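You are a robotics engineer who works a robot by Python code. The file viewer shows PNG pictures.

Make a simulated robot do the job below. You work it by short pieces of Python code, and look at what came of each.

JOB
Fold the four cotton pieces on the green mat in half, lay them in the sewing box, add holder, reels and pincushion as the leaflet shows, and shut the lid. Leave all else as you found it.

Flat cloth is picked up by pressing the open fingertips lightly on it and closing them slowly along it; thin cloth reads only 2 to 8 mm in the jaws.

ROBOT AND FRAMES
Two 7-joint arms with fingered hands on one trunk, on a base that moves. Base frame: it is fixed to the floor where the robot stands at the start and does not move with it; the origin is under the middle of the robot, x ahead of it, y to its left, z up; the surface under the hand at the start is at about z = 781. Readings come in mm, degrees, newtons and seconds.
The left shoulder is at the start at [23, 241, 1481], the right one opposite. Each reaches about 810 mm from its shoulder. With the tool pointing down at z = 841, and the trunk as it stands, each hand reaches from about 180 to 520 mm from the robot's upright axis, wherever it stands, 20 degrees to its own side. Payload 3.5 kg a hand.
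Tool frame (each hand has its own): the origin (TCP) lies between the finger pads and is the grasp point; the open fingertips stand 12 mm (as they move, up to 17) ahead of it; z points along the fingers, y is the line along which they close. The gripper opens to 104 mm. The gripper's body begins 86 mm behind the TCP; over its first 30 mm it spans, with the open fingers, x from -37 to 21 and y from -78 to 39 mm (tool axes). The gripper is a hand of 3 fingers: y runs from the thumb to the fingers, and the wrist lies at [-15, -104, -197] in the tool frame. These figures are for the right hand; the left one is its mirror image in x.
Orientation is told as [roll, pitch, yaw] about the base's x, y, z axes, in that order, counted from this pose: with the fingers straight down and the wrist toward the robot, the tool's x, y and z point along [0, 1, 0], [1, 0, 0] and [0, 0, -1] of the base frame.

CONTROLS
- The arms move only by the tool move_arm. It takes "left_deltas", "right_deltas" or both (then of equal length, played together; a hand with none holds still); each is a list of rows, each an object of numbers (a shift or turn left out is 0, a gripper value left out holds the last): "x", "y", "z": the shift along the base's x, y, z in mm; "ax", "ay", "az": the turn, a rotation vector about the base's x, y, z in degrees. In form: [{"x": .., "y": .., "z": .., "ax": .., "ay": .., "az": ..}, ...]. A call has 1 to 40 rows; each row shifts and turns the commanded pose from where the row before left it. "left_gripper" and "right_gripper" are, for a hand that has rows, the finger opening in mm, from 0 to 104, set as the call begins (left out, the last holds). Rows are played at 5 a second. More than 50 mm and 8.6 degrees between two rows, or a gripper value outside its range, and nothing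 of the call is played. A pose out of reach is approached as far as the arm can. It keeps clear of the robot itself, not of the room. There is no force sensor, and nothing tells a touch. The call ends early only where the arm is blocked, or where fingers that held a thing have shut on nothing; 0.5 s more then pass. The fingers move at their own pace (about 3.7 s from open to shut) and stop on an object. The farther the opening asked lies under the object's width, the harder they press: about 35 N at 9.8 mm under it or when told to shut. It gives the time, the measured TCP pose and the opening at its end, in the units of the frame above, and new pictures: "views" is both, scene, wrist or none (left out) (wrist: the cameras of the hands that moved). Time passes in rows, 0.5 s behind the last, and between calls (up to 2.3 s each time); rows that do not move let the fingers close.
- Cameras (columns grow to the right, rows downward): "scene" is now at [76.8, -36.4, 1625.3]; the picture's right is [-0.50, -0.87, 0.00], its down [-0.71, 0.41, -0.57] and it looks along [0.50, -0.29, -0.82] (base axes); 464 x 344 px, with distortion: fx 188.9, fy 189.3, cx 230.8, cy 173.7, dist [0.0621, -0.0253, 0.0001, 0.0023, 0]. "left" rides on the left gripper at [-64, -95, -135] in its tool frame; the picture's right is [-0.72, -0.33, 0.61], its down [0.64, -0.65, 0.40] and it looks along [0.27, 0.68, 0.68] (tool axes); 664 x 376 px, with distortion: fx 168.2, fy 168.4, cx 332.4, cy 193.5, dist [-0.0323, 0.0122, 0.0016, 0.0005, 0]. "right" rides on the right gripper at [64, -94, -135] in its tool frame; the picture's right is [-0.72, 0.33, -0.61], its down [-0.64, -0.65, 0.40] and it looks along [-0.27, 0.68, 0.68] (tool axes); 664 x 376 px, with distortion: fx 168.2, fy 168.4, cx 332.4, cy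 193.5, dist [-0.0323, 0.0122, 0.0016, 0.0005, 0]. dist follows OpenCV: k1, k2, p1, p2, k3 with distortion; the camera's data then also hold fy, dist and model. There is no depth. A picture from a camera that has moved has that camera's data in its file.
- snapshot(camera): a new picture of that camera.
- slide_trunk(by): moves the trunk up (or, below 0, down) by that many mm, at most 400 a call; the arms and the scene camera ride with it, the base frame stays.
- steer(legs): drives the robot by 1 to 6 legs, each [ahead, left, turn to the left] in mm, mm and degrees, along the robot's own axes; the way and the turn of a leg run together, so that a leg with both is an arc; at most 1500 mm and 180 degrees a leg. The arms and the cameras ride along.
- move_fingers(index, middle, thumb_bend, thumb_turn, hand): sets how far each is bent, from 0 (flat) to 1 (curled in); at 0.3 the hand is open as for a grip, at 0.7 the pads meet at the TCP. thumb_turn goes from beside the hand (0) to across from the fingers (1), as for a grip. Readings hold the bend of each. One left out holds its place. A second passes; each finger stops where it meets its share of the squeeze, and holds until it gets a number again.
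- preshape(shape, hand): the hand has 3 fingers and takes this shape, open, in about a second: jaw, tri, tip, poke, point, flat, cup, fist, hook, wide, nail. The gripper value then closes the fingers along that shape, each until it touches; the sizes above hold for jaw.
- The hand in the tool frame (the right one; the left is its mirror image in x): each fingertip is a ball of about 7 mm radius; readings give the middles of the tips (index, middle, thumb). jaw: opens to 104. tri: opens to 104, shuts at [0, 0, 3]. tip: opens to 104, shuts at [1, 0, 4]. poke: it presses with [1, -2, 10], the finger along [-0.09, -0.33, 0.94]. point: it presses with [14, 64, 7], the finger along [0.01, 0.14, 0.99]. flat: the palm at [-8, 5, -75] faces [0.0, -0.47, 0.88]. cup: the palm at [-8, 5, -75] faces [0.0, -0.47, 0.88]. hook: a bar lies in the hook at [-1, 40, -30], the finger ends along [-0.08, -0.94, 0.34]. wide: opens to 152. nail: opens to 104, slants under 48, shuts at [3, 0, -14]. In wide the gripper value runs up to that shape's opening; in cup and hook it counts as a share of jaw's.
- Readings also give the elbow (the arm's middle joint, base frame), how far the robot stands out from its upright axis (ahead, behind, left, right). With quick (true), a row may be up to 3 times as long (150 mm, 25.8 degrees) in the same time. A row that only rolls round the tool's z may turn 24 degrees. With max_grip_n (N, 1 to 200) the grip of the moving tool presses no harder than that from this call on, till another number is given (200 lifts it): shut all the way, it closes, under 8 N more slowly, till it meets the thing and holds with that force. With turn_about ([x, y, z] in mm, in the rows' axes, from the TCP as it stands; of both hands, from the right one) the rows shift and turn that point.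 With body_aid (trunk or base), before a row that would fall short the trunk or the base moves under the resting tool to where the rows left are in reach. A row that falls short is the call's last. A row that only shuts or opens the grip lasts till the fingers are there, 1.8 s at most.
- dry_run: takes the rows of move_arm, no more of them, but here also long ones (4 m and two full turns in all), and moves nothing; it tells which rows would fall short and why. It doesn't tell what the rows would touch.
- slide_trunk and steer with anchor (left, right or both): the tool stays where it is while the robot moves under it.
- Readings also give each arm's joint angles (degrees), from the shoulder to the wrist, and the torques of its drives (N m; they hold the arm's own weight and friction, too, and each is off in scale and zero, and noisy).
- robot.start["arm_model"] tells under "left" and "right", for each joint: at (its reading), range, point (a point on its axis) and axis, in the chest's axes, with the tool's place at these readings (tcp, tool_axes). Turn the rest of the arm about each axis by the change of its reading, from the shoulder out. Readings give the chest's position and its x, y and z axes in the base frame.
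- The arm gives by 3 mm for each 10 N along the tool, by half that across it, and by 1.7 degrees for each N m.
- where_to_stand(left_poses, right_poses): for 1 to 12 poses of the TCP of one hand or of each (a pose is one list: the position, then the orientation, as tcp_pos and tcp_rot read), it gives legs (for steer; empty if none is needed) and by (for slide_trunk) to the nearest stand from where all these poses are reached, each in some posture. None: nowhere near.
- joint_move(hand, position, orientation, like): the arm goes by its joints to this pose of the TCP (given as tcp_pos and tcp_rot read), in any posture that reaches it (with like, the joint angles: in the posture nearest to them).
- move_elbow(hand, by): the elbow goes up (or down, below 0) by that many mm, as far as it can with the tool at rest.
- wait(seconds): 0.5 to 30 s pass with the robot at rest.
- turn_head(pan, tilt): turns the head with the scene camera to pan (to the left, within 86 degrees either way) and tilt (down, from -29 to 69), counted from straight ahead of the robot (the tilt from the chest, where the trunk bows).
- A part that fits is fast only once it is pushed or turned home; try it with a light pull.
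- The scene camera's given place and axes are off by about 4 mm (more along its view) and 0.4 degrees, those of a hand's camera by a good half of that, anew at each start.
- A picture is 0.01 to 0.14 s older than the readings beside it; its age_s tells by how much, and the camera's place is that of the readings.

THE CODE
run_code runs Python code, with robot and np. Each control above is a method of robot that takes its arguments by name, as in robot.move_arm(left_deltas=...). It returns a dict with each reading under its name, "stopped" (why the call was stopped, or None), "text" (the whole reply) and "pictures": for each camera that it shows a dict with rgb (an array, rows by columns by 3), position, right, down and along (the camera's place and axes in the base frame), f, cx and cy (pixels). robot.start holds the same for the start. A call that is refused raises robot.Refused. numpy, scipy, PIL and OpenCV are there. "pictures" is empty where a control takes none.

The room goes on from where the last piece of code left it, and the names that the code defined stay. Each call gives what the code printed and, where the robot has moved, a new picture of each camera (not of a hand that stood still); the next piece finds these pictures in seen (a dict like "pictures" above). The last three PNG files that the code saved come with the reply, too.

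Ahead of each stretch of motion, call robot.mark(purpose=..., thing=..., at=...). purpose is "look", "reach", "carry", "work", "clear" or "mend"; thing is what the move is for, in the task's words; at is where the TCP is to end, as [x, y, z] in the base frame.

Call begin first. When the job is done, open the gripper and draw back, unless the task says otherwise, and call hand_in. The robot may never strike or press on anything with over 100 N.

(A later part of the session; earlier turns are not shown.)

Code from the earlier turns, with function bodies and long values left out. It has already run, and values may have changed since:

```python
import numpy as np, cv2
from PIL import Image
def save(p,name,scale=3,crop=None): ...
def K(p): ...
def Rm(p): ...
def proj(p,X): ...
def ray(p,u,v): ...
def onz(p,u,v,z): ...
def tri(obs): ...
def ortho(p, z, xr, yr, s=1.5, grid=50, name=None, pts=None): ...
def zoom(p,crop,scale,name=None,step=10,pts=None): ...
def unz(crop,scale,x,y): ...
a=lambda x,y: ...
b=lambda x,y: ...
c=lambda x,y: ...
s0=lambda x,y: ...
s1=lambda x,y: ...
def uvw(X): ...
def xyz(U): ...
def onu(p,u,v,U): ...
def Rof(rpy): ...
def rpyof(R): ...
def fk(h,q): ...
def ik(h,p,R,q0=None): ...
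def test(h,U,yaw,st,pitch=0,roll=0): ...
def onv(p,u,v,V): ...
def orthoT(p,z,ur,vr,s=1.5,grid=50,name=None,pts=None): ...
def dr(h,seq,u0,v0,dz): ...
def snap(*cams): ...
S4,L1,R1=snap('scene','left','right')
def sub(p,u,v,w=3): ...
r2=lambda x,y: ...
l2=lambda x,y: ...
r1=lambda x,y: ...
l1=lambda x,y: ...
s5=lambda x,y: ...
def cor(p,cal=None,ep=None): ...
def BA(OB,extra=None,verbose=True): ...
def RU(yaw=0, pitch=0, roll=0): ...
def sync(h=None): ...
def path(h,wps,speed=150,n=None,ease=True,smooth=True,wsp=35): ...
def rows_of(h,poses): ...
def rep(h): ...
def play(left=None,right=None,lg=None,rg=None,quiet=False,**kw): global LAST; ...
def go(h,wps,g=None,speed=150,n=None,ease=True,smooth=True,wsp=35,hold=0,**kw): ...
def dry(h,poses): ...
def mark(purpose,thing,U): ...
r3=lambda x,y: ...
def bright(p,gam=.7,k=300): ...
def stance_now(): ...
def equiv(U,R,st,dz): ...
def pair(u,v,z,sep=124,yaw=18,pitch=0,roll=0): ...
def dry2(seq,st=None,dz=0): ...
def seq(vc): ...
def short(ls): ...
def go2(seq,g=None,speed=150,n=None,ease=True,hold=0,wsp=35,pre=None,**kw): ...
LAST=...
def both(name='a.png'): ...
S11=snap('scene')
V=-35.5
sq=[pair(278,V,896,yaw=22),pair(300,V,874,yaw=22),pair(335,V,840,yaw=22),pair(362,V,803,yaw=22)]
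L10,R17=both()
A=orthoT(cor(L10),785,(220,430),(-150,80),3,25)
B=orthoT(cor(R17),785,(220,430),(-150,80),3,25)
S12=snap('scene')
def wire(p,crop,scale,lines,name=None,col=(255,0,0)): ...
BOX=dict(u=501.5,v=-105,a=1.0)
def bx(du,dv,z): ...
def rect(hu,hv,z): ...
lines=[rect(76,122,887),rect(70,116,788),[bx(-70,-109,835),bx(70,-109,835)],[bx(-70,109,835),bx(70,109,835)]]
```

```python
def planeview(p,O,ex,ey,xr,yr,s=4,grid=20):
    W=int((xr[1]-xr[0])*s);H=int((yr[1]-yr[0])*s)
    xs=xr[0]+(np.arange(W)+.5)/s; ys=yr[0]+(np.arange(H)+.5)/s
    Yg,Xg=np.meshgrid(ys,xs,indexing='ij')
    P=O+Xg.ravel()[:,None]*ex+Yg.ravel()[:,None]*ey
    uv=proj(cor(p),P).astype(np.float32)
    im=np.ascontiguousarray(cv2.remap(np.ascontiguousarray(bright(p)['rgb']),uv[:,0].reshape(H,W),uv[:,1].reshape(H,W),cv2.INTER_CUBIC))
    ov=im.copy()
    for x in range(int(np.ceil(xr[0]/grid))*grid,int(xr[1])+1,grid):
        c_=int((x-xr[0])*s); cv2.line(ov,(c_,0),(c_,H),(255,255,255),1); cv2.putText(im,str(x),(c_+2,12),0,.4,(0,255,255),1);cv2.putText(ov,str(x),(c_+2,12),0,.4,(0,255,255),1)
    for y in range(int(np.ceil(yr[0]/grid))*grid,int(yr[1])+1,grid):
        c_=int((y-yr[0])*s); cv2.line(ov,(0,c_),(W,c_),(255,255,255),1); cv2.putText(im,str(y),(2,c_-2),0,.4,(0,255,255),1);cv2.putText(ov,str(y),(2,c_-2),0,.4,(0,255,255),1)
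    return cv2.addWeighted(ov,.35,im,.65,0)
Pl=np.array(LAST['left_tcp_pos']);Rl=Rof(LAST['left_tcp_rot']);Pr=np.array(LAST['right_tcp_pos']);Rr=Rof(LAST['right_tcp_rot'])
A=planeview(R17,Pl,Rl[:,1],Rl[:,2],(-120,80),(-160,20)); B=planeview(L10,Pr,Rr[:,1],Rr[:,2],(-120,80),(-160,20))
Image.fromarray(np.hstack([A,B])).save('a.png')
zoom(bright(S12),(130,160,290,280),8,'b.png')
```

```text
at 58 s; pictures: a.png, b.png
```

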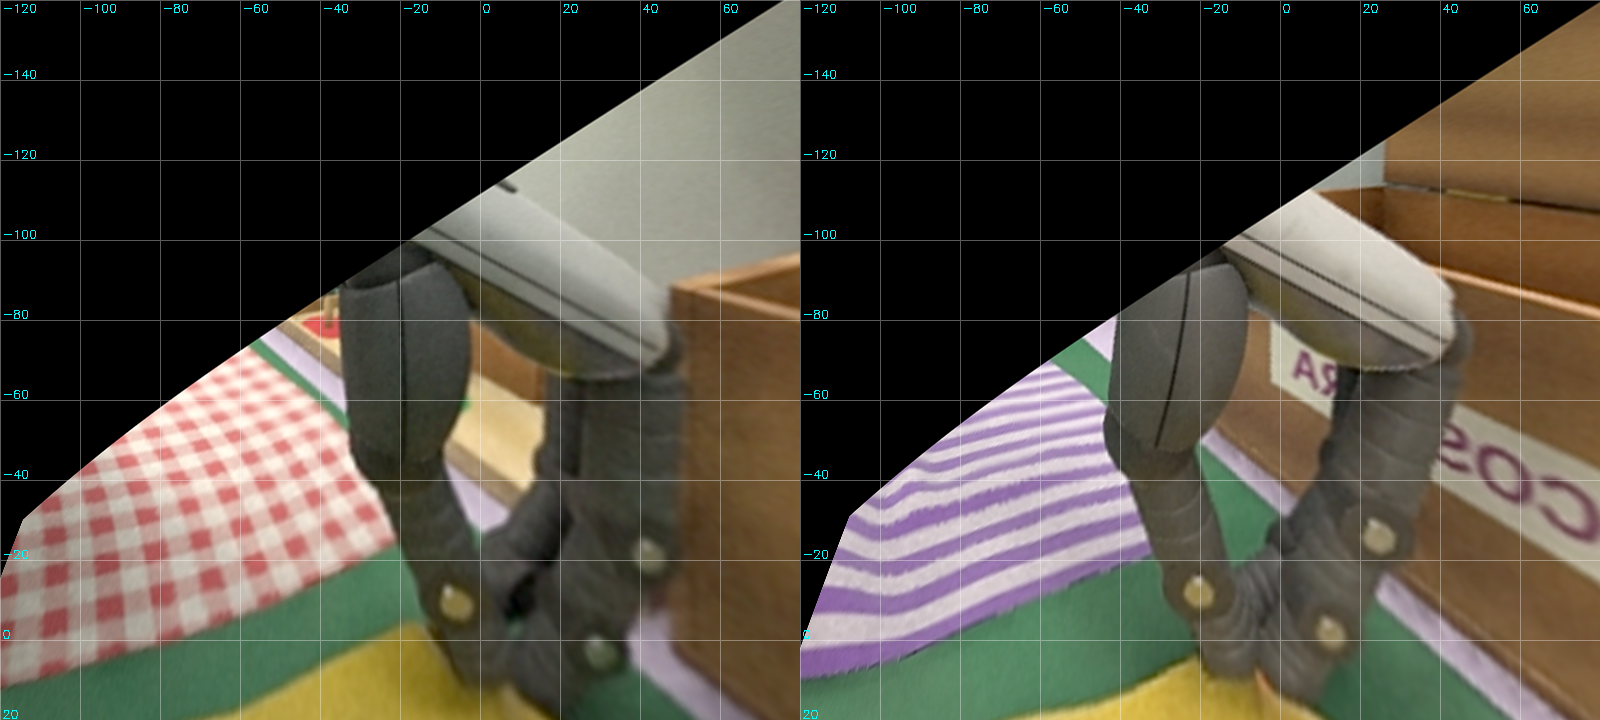

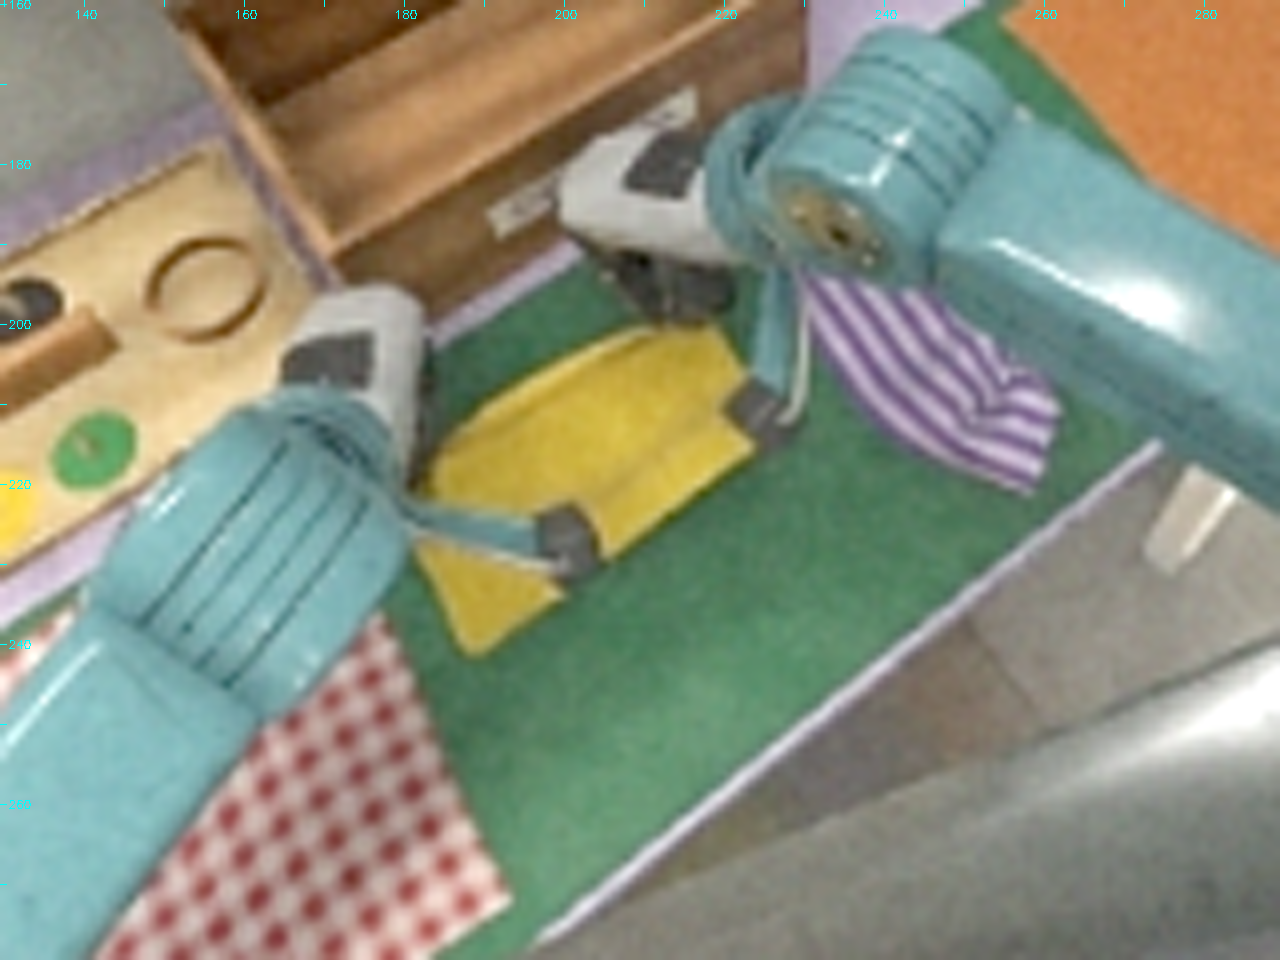

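```python
VB=-105.5
mark('carry','yellow cotton piece',[522,VB-62,808])
sq=[pair(350,-45,850,yaw=22),pair(362,-80,945,yaw=22),pair(400,VB,990,yaw=22),pair(440,VB,992,yaw=22),pair(458,VB,972,yaw=22),pair(455,VB,935,yaw=22)]
d_=go2(sq,dry=True,speed=120); print(d_)
if 'every row' in d_[1][0]:
    go2(sq,speed=120)
    L11,R18=both(); S13=snap('scene'); zoom(bright(S13),(110,90,270,230),8,'b.png')
```

```text
(17, ['every row is in reach'])
t=61.7 left: U=[456.4 -43.2 931.7] err=[ 1.4  0.3 -3.3] rot_err=[0.2 0.2 0.1] w=0.0 elbowU=[ 265.  258. 1050.] tips=[[-5.0, 10.5, 3.9], [10.6, -0.8, 4.1], [-1.5, -1.9, 1.3]] tq=[9.62, -2.57, 3.33, 4.62, -0.45, 0.49, 0.07] q=[38.9, 5.7, -51.7, 95.4, 5.3, -86.1, 45.1] stop=None
t=61.7 right: U=[ 454.5 -167.2  933.6] err=[-0.5  0.3 -1.4] rot_err=[-0.   0.3  0.2] w=0.0 elbowU=[ 106. -285. 1043.] tips=[[6.4, -1.1, 2.7], [-11.7, -2.9, 3.3], [0.9, -13.2, 2.1]] tq=[10.38, 0.81, 3.34, 4.66, 0.07, 0.63, 0.03] q=[32.4, 17.1, -27.2, 96.6, 32.4, -77.0, -4.8] stop=None
at 62 s; pictures: scene, right, left, a.png, b.png
```

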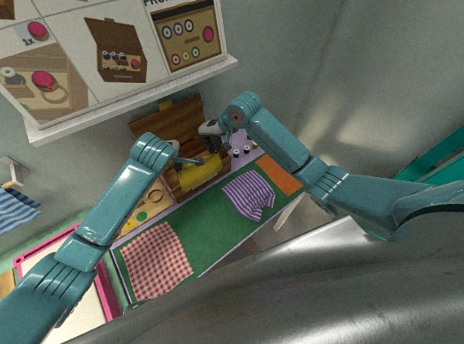

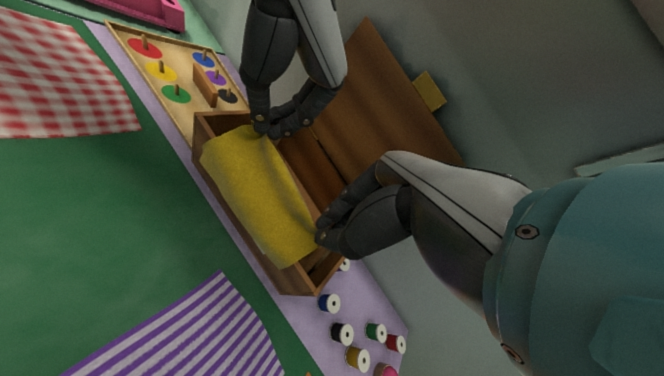

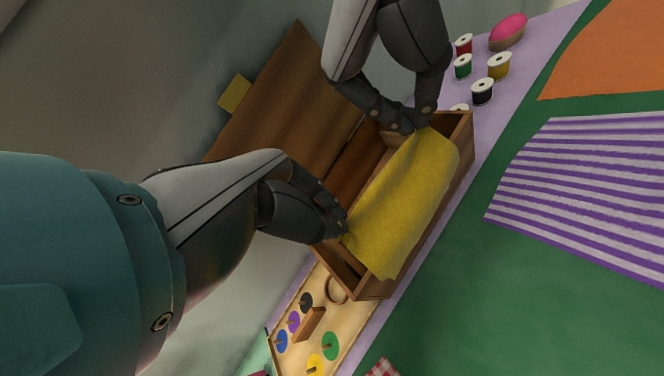

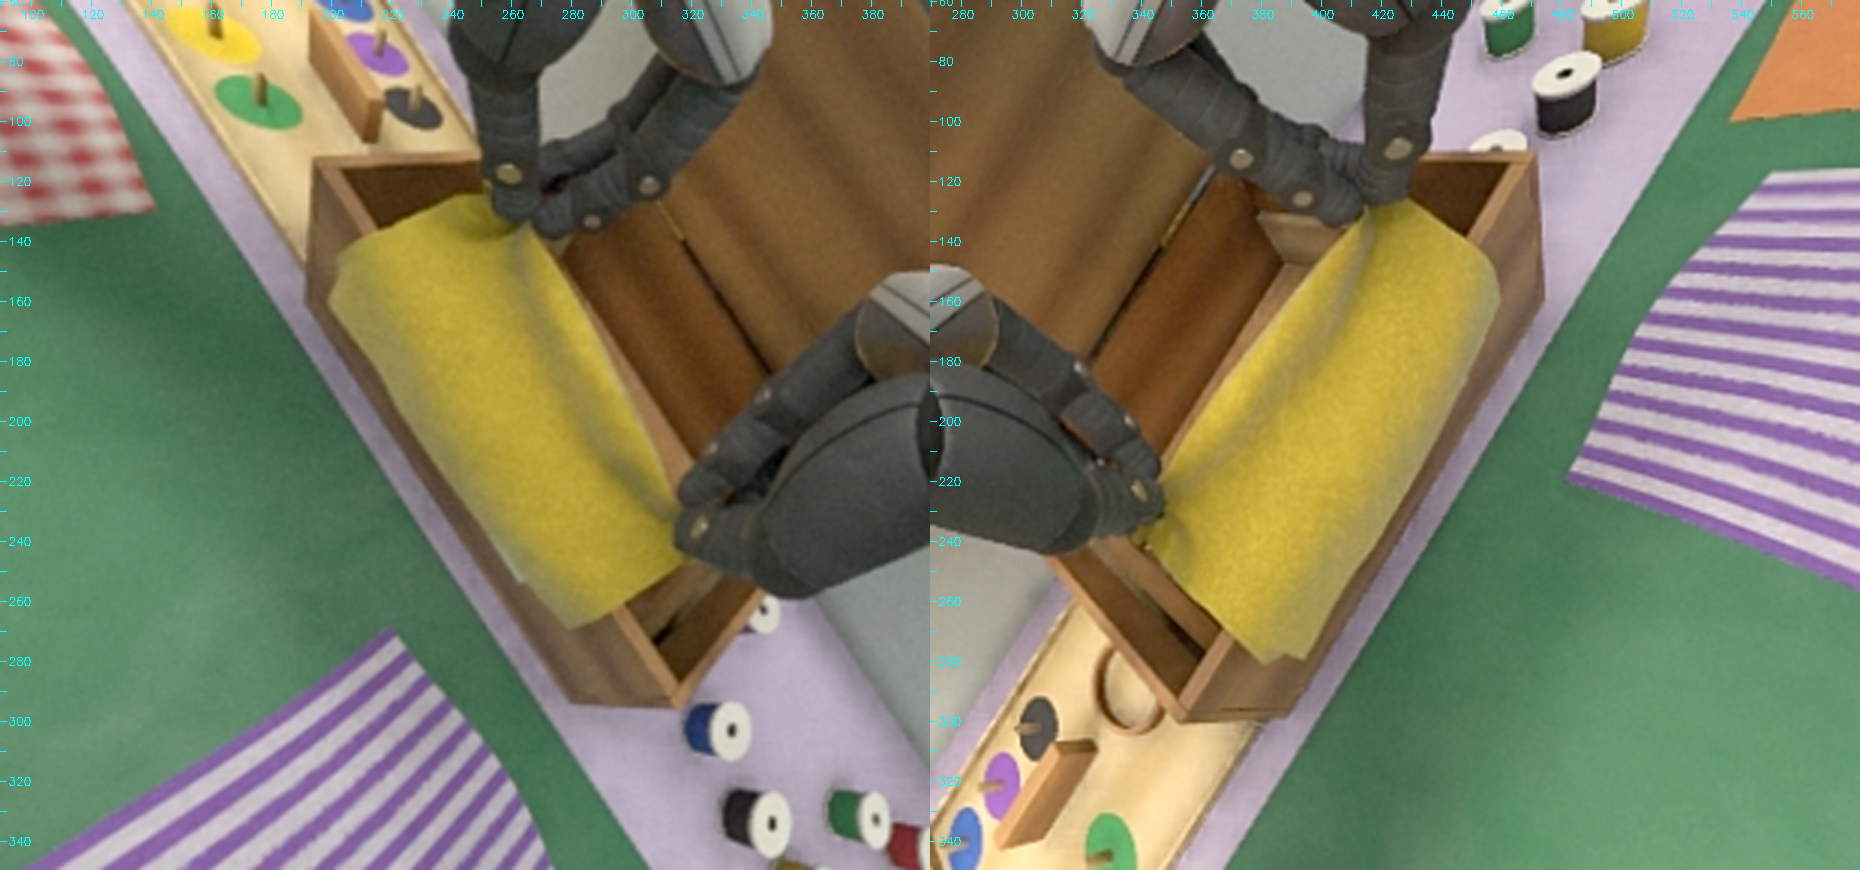

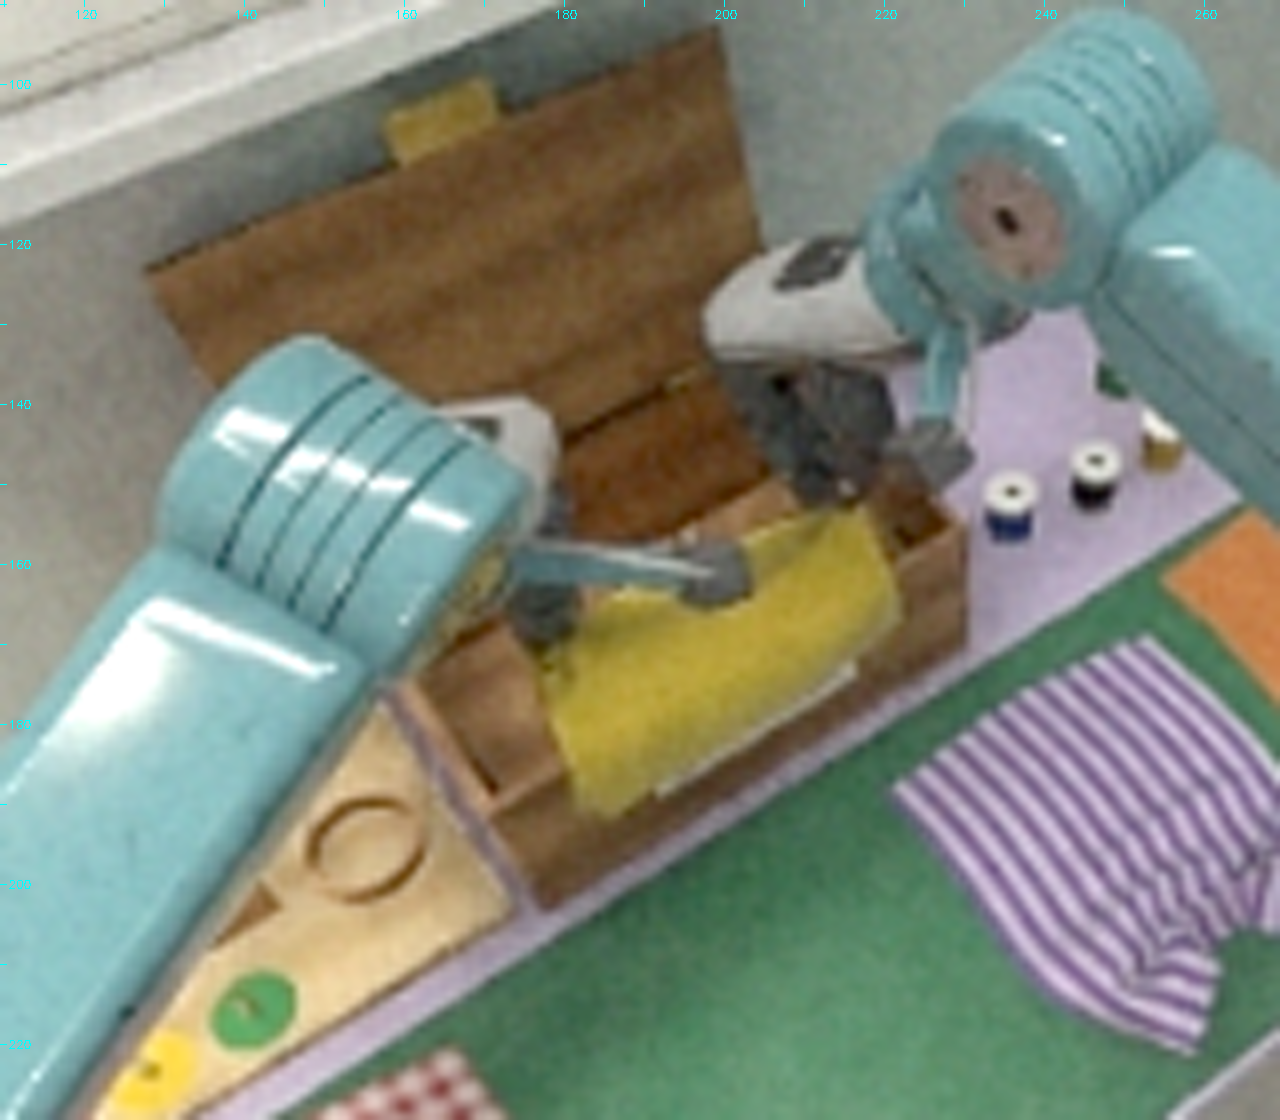

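```python
sq=[pair(482,VB,892,yaw=22),pair(506,VB,852,yaw=22),pair(521,VB,810,yaw=22)]
d_=go2(sq,dry=True,speed=70); print(d_)
if 'every row' in d_[1][0]:
    go2(sq,speed=70)
    L12,R19=both(); S14=snap('scene'); zoom(bright(S14),(110,90,270,230),8,'b.png')
```

```text
(13, ['every row is in reach'])
t=65.1 left: U=[523.3 -43.2 807.3] err=[ 2.3  0.3 -2.7] rot_err=[-0.1 -0.2  0.1] w=0.0 elbowU=[ 266.  229. 1057.] tips=[[-5.0, 10.5, 3.9], [10.6, -0.8, 4.1], [-1.5, -1.9, 1.3]] tq=[10.43, -3.59, 2.37, 4.29, -0.34, 0.43, 0.07] q=[40.7, 0.3, -51.4, 58.8, 3.8, -54.6, 42.6] stop=None
t=65.1 right: U=[ 520.4 -167.2  808.8] err=[-0.6  0.3 -1.2] rot_err=[-0.   0.3  0.2] w=0.0 elbowU=[ 157. -244. 1063.] tips=[[6.4, -1.1, 2.7], [-11.7, -2.9, 3.3], [0.9, -13.2, 2.1]] tq=[12.55, -0.88, 2.6, 4.65, 0.11, 0.44, 0.07] q=[41.1, 7.6, -33.0, 53.5, 36.7, -48.5, -19.9] stop=None
at 65 s; pictures: scene, right, left, a.png, b.png
```

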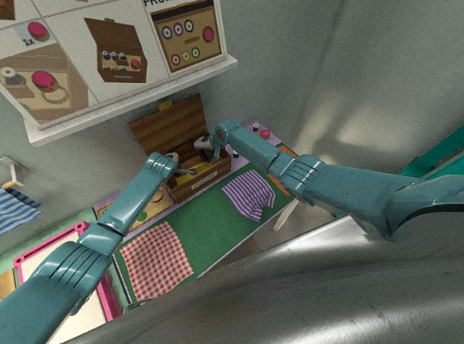

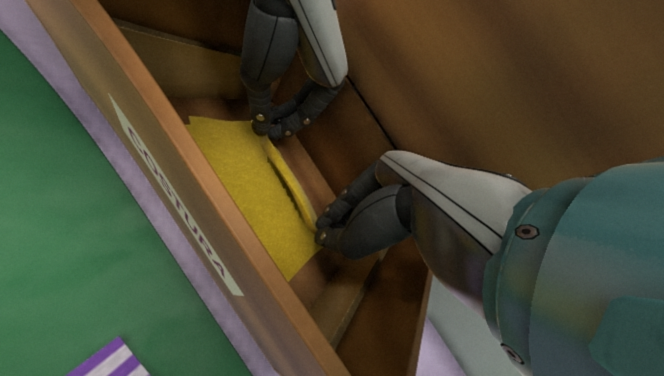

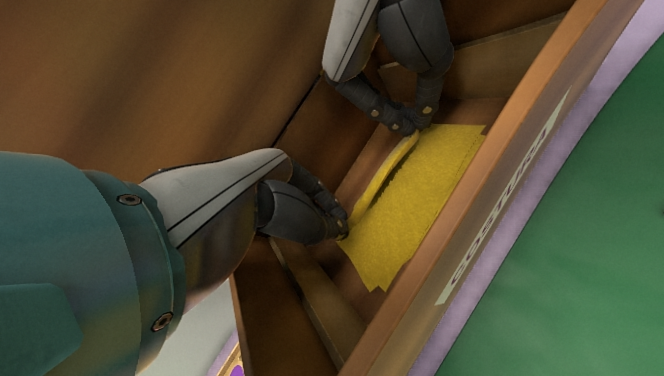

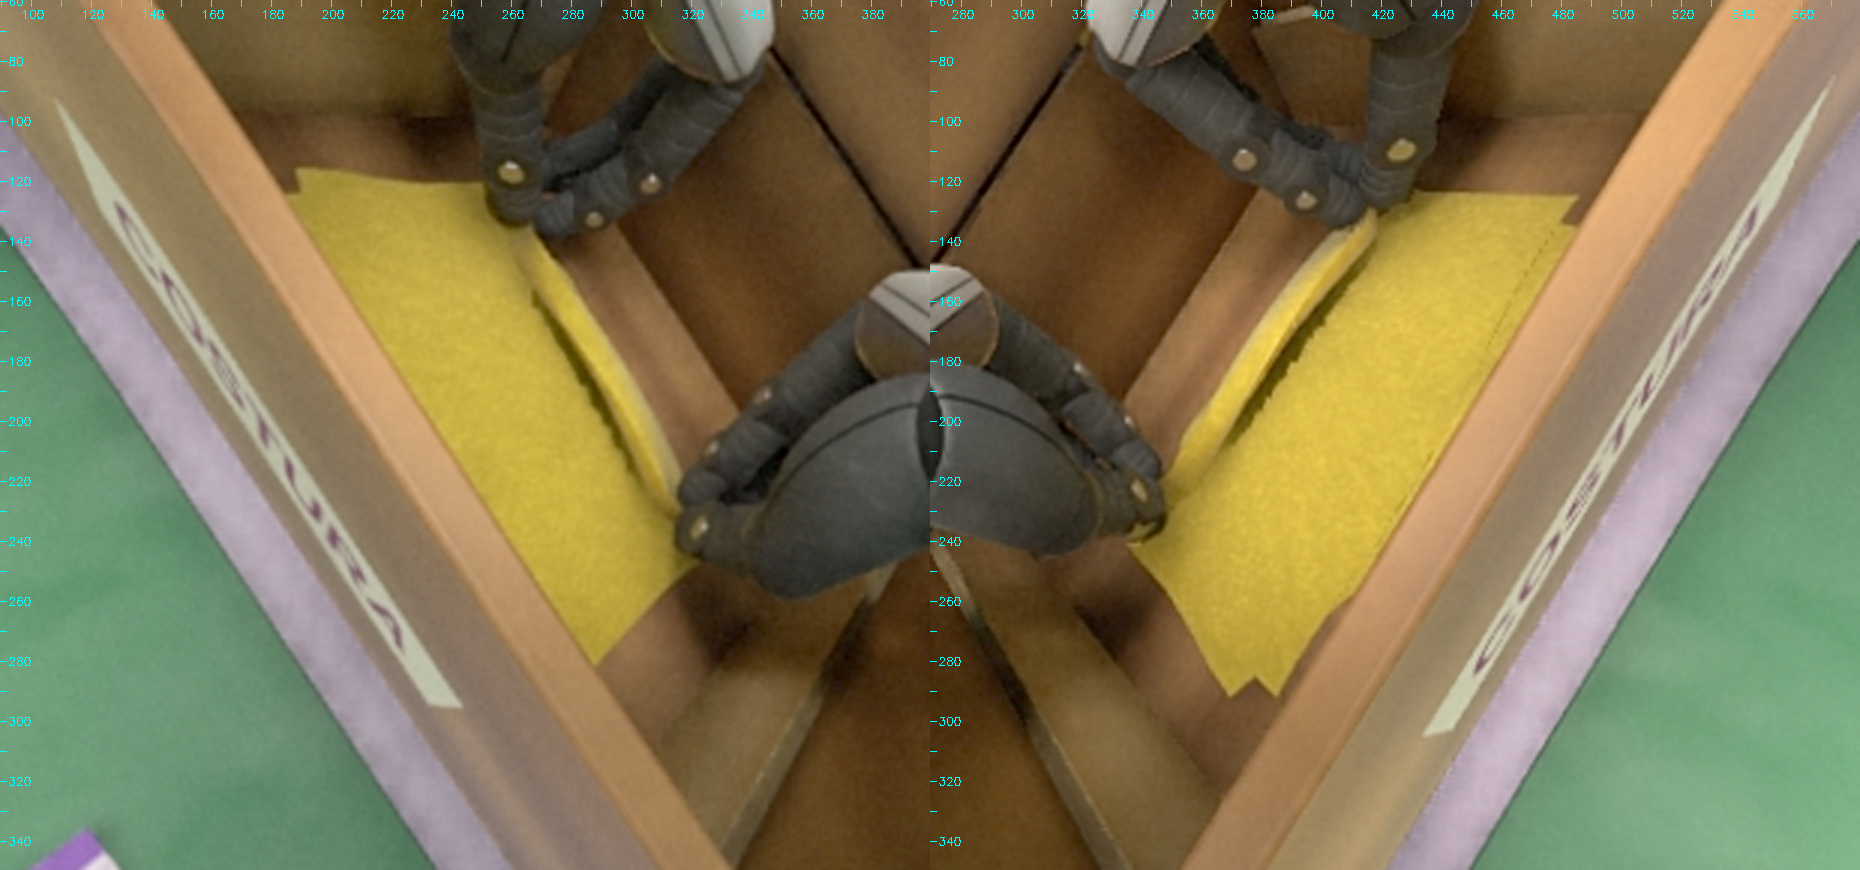

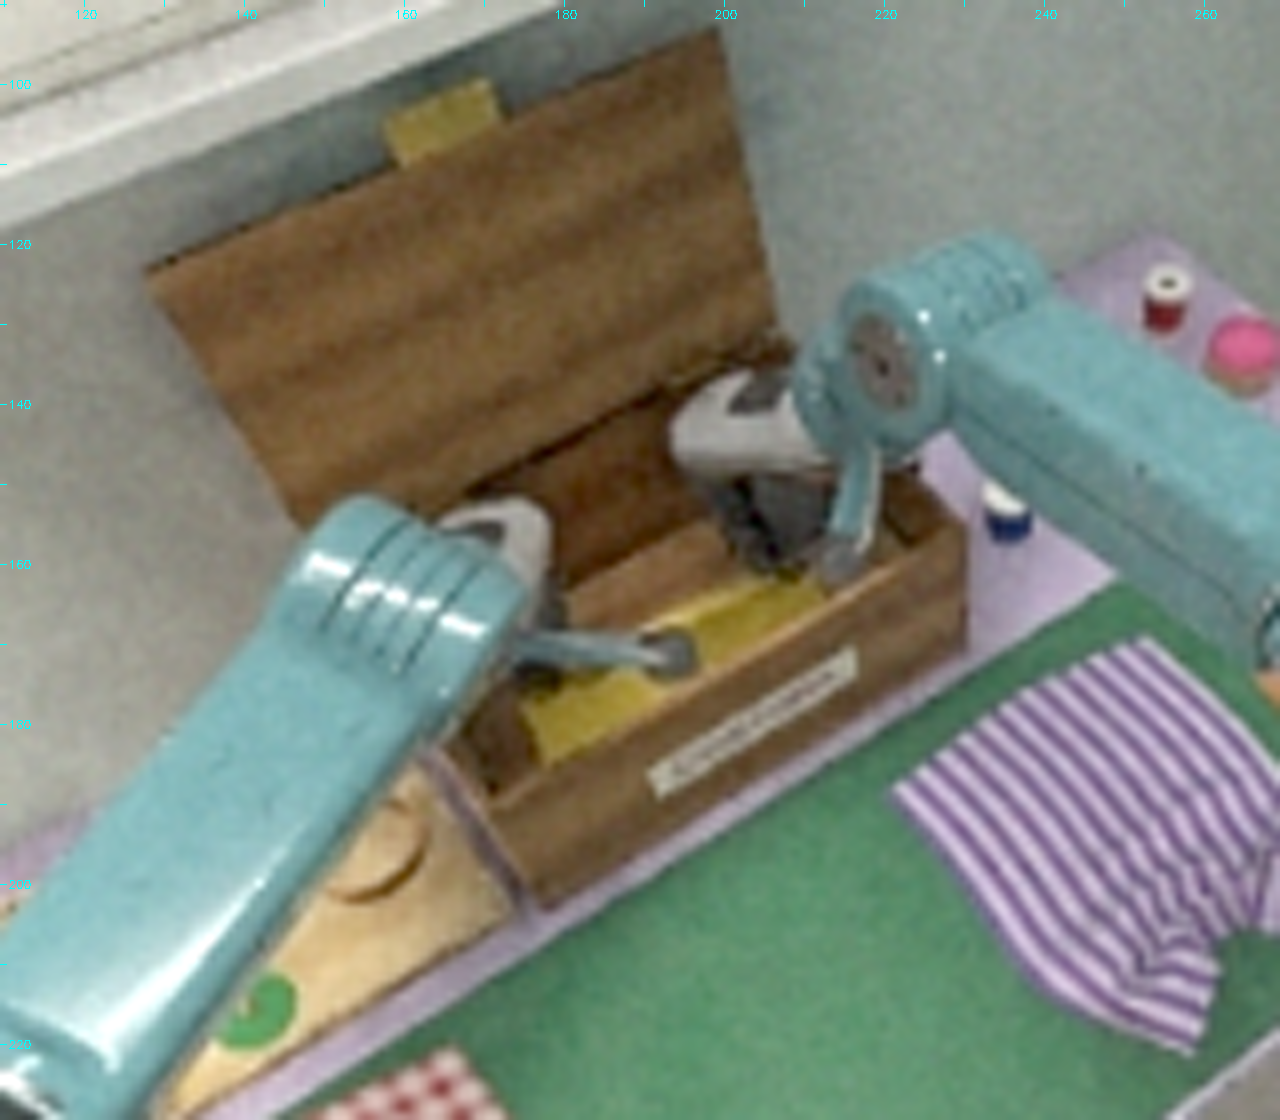

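```python
A=orthoT(cor(L12),790,(420,600),(-230,20),3.4,25); B=orthoT(cor(R19),790,(420,600),(-230,20),3.4,25)
Image.fromarray(np.hstack([A,B])).save('a.png')
for nm,(pr,pl) in {'bottom L corner':((296,168),(1229,697)),'top L corner':((285,194),(1279,697))}.items():
    X,e=tri([(cor(R19),)+unz((90,60),3,*pr),(cor(L12),)+unz((270,60),3,pl[0]-930,pl[1])]); print(nm,uvw(X).round(1),e)
Pl=np.array(LAST['left_tcp_pos']);Rl=Rof(LAST['left_tcp_rot'])
# index finger joints of the left hand, seen by the right camera, on the plane of that finger's inner face
for nm,q in {'PIP':(651,184),'DIP':(594,220),'knuckle':(768,60)}.items():
    d=ray(cor(R19),*unz((90,60),3,*q)); o=cor(R19)['position']; n_=Rl[:,0]; t=((Pl-13*n_-o)@n_)/(d@n_); X=o+t*d
    print(nm,(Rl.T@(X-Pl)).round(1),uvw(X).round(1))
```

```text
bottom L corner [470.7 -12.6 788. ] [array([-0.1,  0. ]), array([-0.1, -0.1])]
top L corner [461.1 -23.8 790.4] [array([-3.1,  0.5]), array([-2.2, -2.2])]
PIP [-13.   31.7 -32.1] [547.7 -67.  839.5]
DIP [-13.   21.   -9.6] [537.8 -63.1 816.9]
knuckle [-13.   38.8 -85.1] [554.1 -69.6 892.6]
at 65 s; pictures: a.png
```

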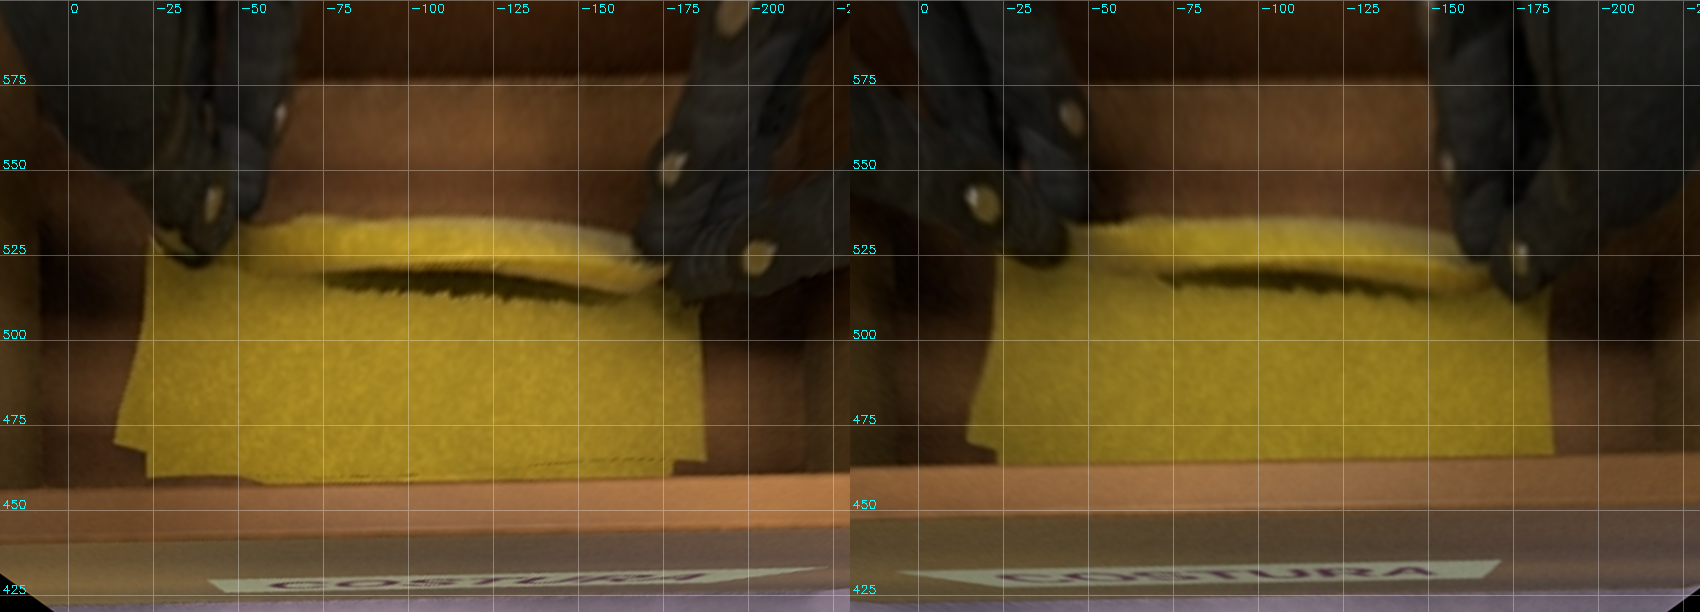

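```python
sq=[pair(535,VB,814,yaw=22,pitch=9)]
d_=go2(sq,dry=True,speed=40,wsp=15); print(d_)
if 'every row' in d_[1][0]:
    go2(sq,speed=40,wsp=15)
    L13,R20=both()
```

```text
(4, ['every row is in reach'])
t=66.3 left: U=[536.7 -43.4 811.5] err=[ 1.7  0.1 -2.5] rot_err=[0.  0.3 0.2] w=0.0 elbowU=[ 257.  233. 1050.] tips=[[-5.0, 10.5, 3.9], [10.6, -0.8, 4.1], [-1.5, -1.9, 1.3]] tq=[10.82, -2.93, 2.49, 4.36, -0.33, 0.38, 0.0] q=[38.7, 0.8, -52.9, 60.3, -7.4, -51.0, 49.0] stop=None
t=66.3 right: U=[ 534.9 -167.1  812.6] err=[-0.1  0.4 -1.4] rot_err=[ 0.1 -0.   0.2] w=0.0 elbowU=[ 142. -246. 1051.] tips=[[6.4, -1.1, 2.7], [-11.7, -2.9, 3.3], [0.9, -13.2, 2.1]] tq=[12.69, -0.75, 2.66, 4.49, 0.24, 0.66, 0.03] q=[37.5, 8.6, -32.2, 56.9, 36.4, -39.1, -22.3] stop=None
at 66 s; pictures: scene, right, left, a.png
```

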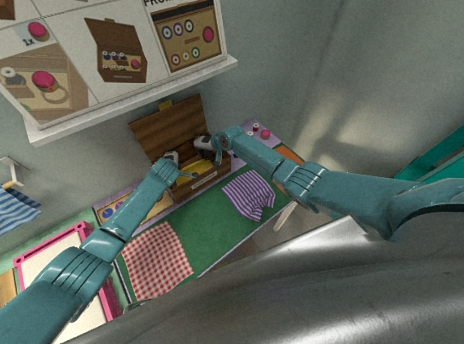

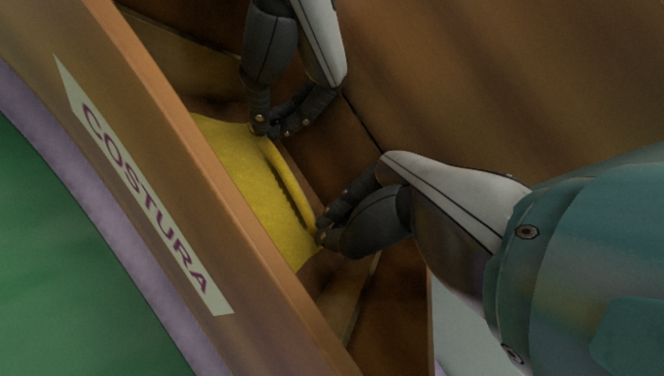

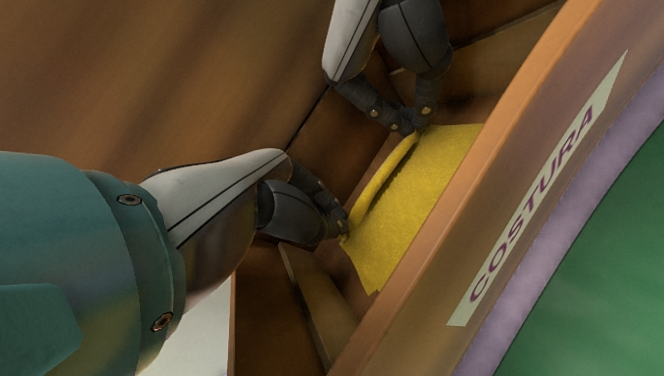

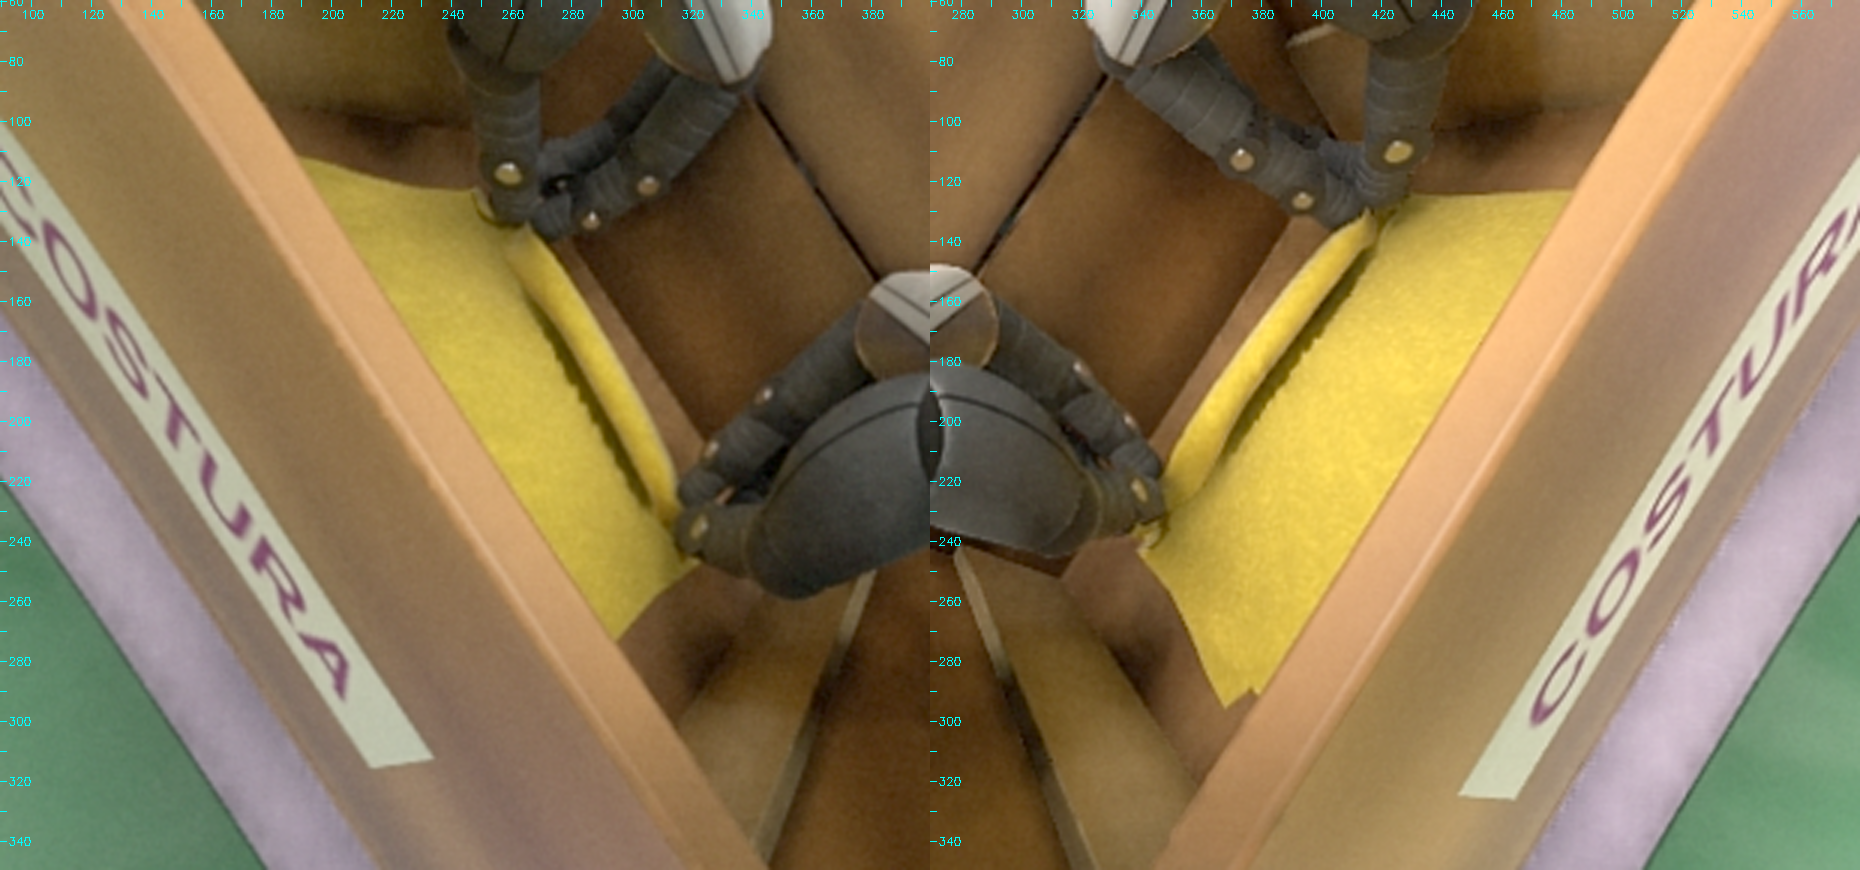

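```python
A=orthoT(cor(L13),790,(420,600),(-230,20),3.4,25); B=orthoT(cor(R20),790,(420,600),(-230,20),3.4,25)
Image.fromarray(np.hstack([A,B])).save('a.png')
zoom(bright(R20),(220,100,340,260),7,'b.png')
```

```text
at 66 s; pictures: a.png, b.png
```

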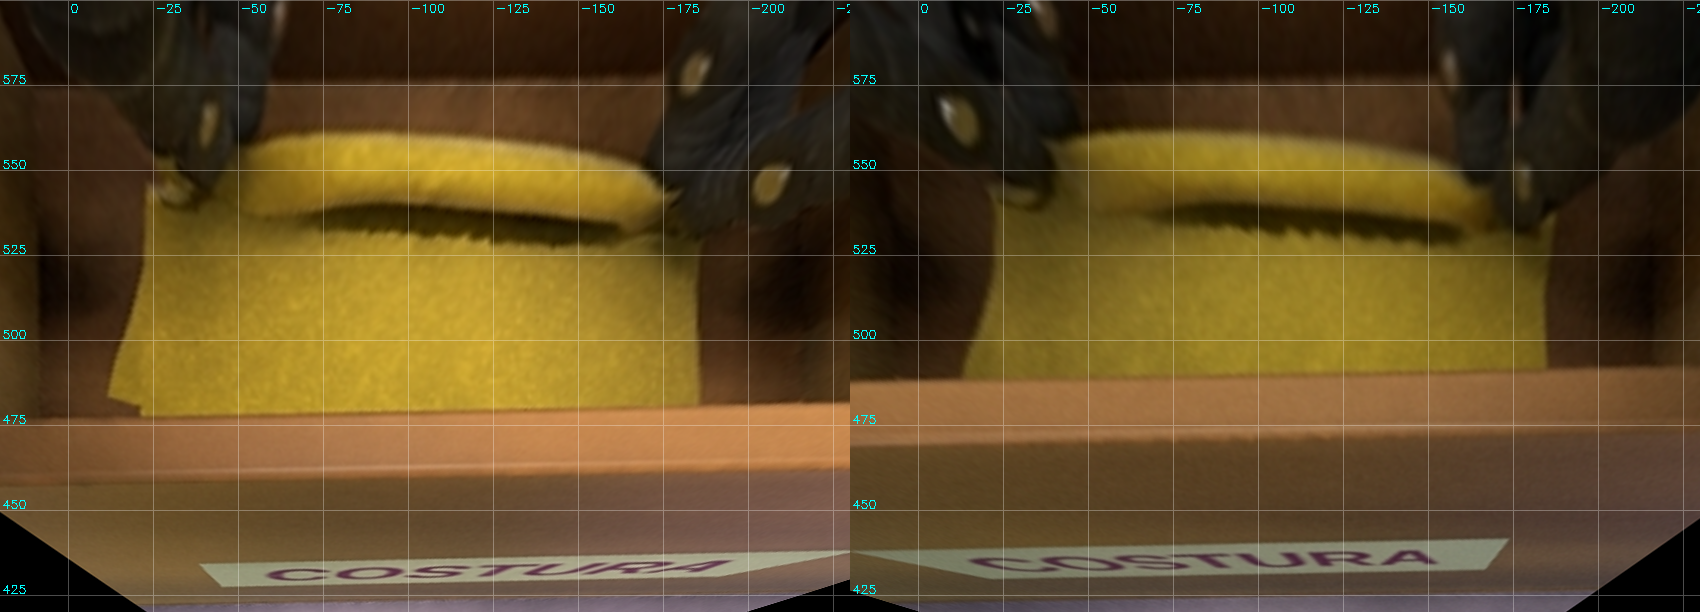

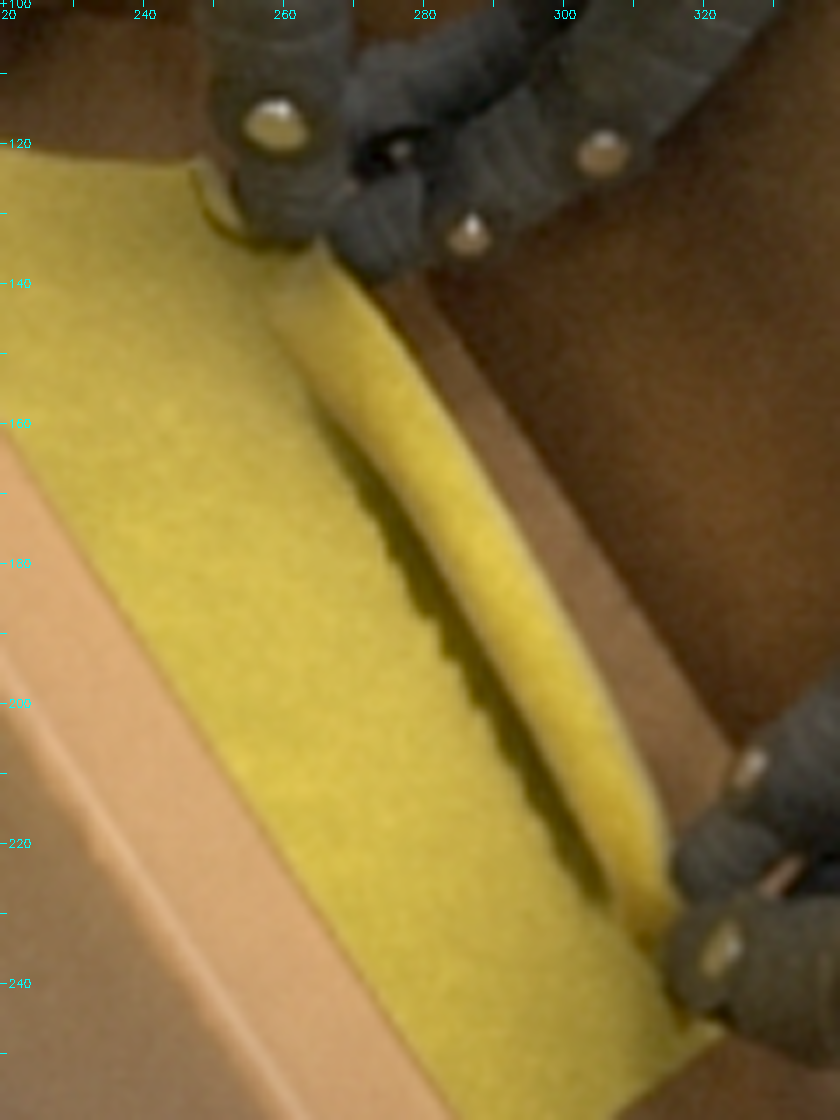

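```python
mark('mend','yellow cotton piece',[533,VB-62,810])
sq=[pair(520,VB,850,yaw=22,pitch=3),pair(490,VB,895,yaw=22),pair(448,VB,912,yaw=22)]
d_=go2(sq,dry=True,speed=80); print(d_)
if 'every row' in d_[1][0]:
    go2(sq,speed=80)
    L14,R21=both()
```

```text
(11, ['every row is in reach'])
t=69.0 left: U=[450.  -42.9 908.5] err=[ 2.   0.6 -3.5] rot_err=[ 0.1 -0.1  0.2] w=0.0 elbowU=[ 253.  261. 1041.] tips=[[-5.0, 10.5, 3.9], [10.6, -0.8, 4.1], [-1.5, -1.9, 1.3]] tq=[9.86, -3.48, 2.77, 4.33, -0.52, 0.4, 0.09] q=[36.0, 5.7, -52.2, 94.1, 2.7, -82.8, 45.6] stop=None
t=69.0 right: U=[ 447.5 -167.2  910.3] err=[-0.5  0.3 -1.7] rot_err=[0.  0.  0.1] w=0.0 elbowU=[  94. -293. 1040.] tips=[[6.4, -1.1, 2.7], [-11.7, -2.9, 3.3], [0.9, -13.2, 2.1]] tq=[10.56, 0.59, 3.48, 4.13, 0.17, 0.51, 0.01] q=[30.5, 19.4, -29.9, 96.0, 32.8, -72.1, -3.6] stop=None
at 69 s; pictures: scene, right, left, a.png
```

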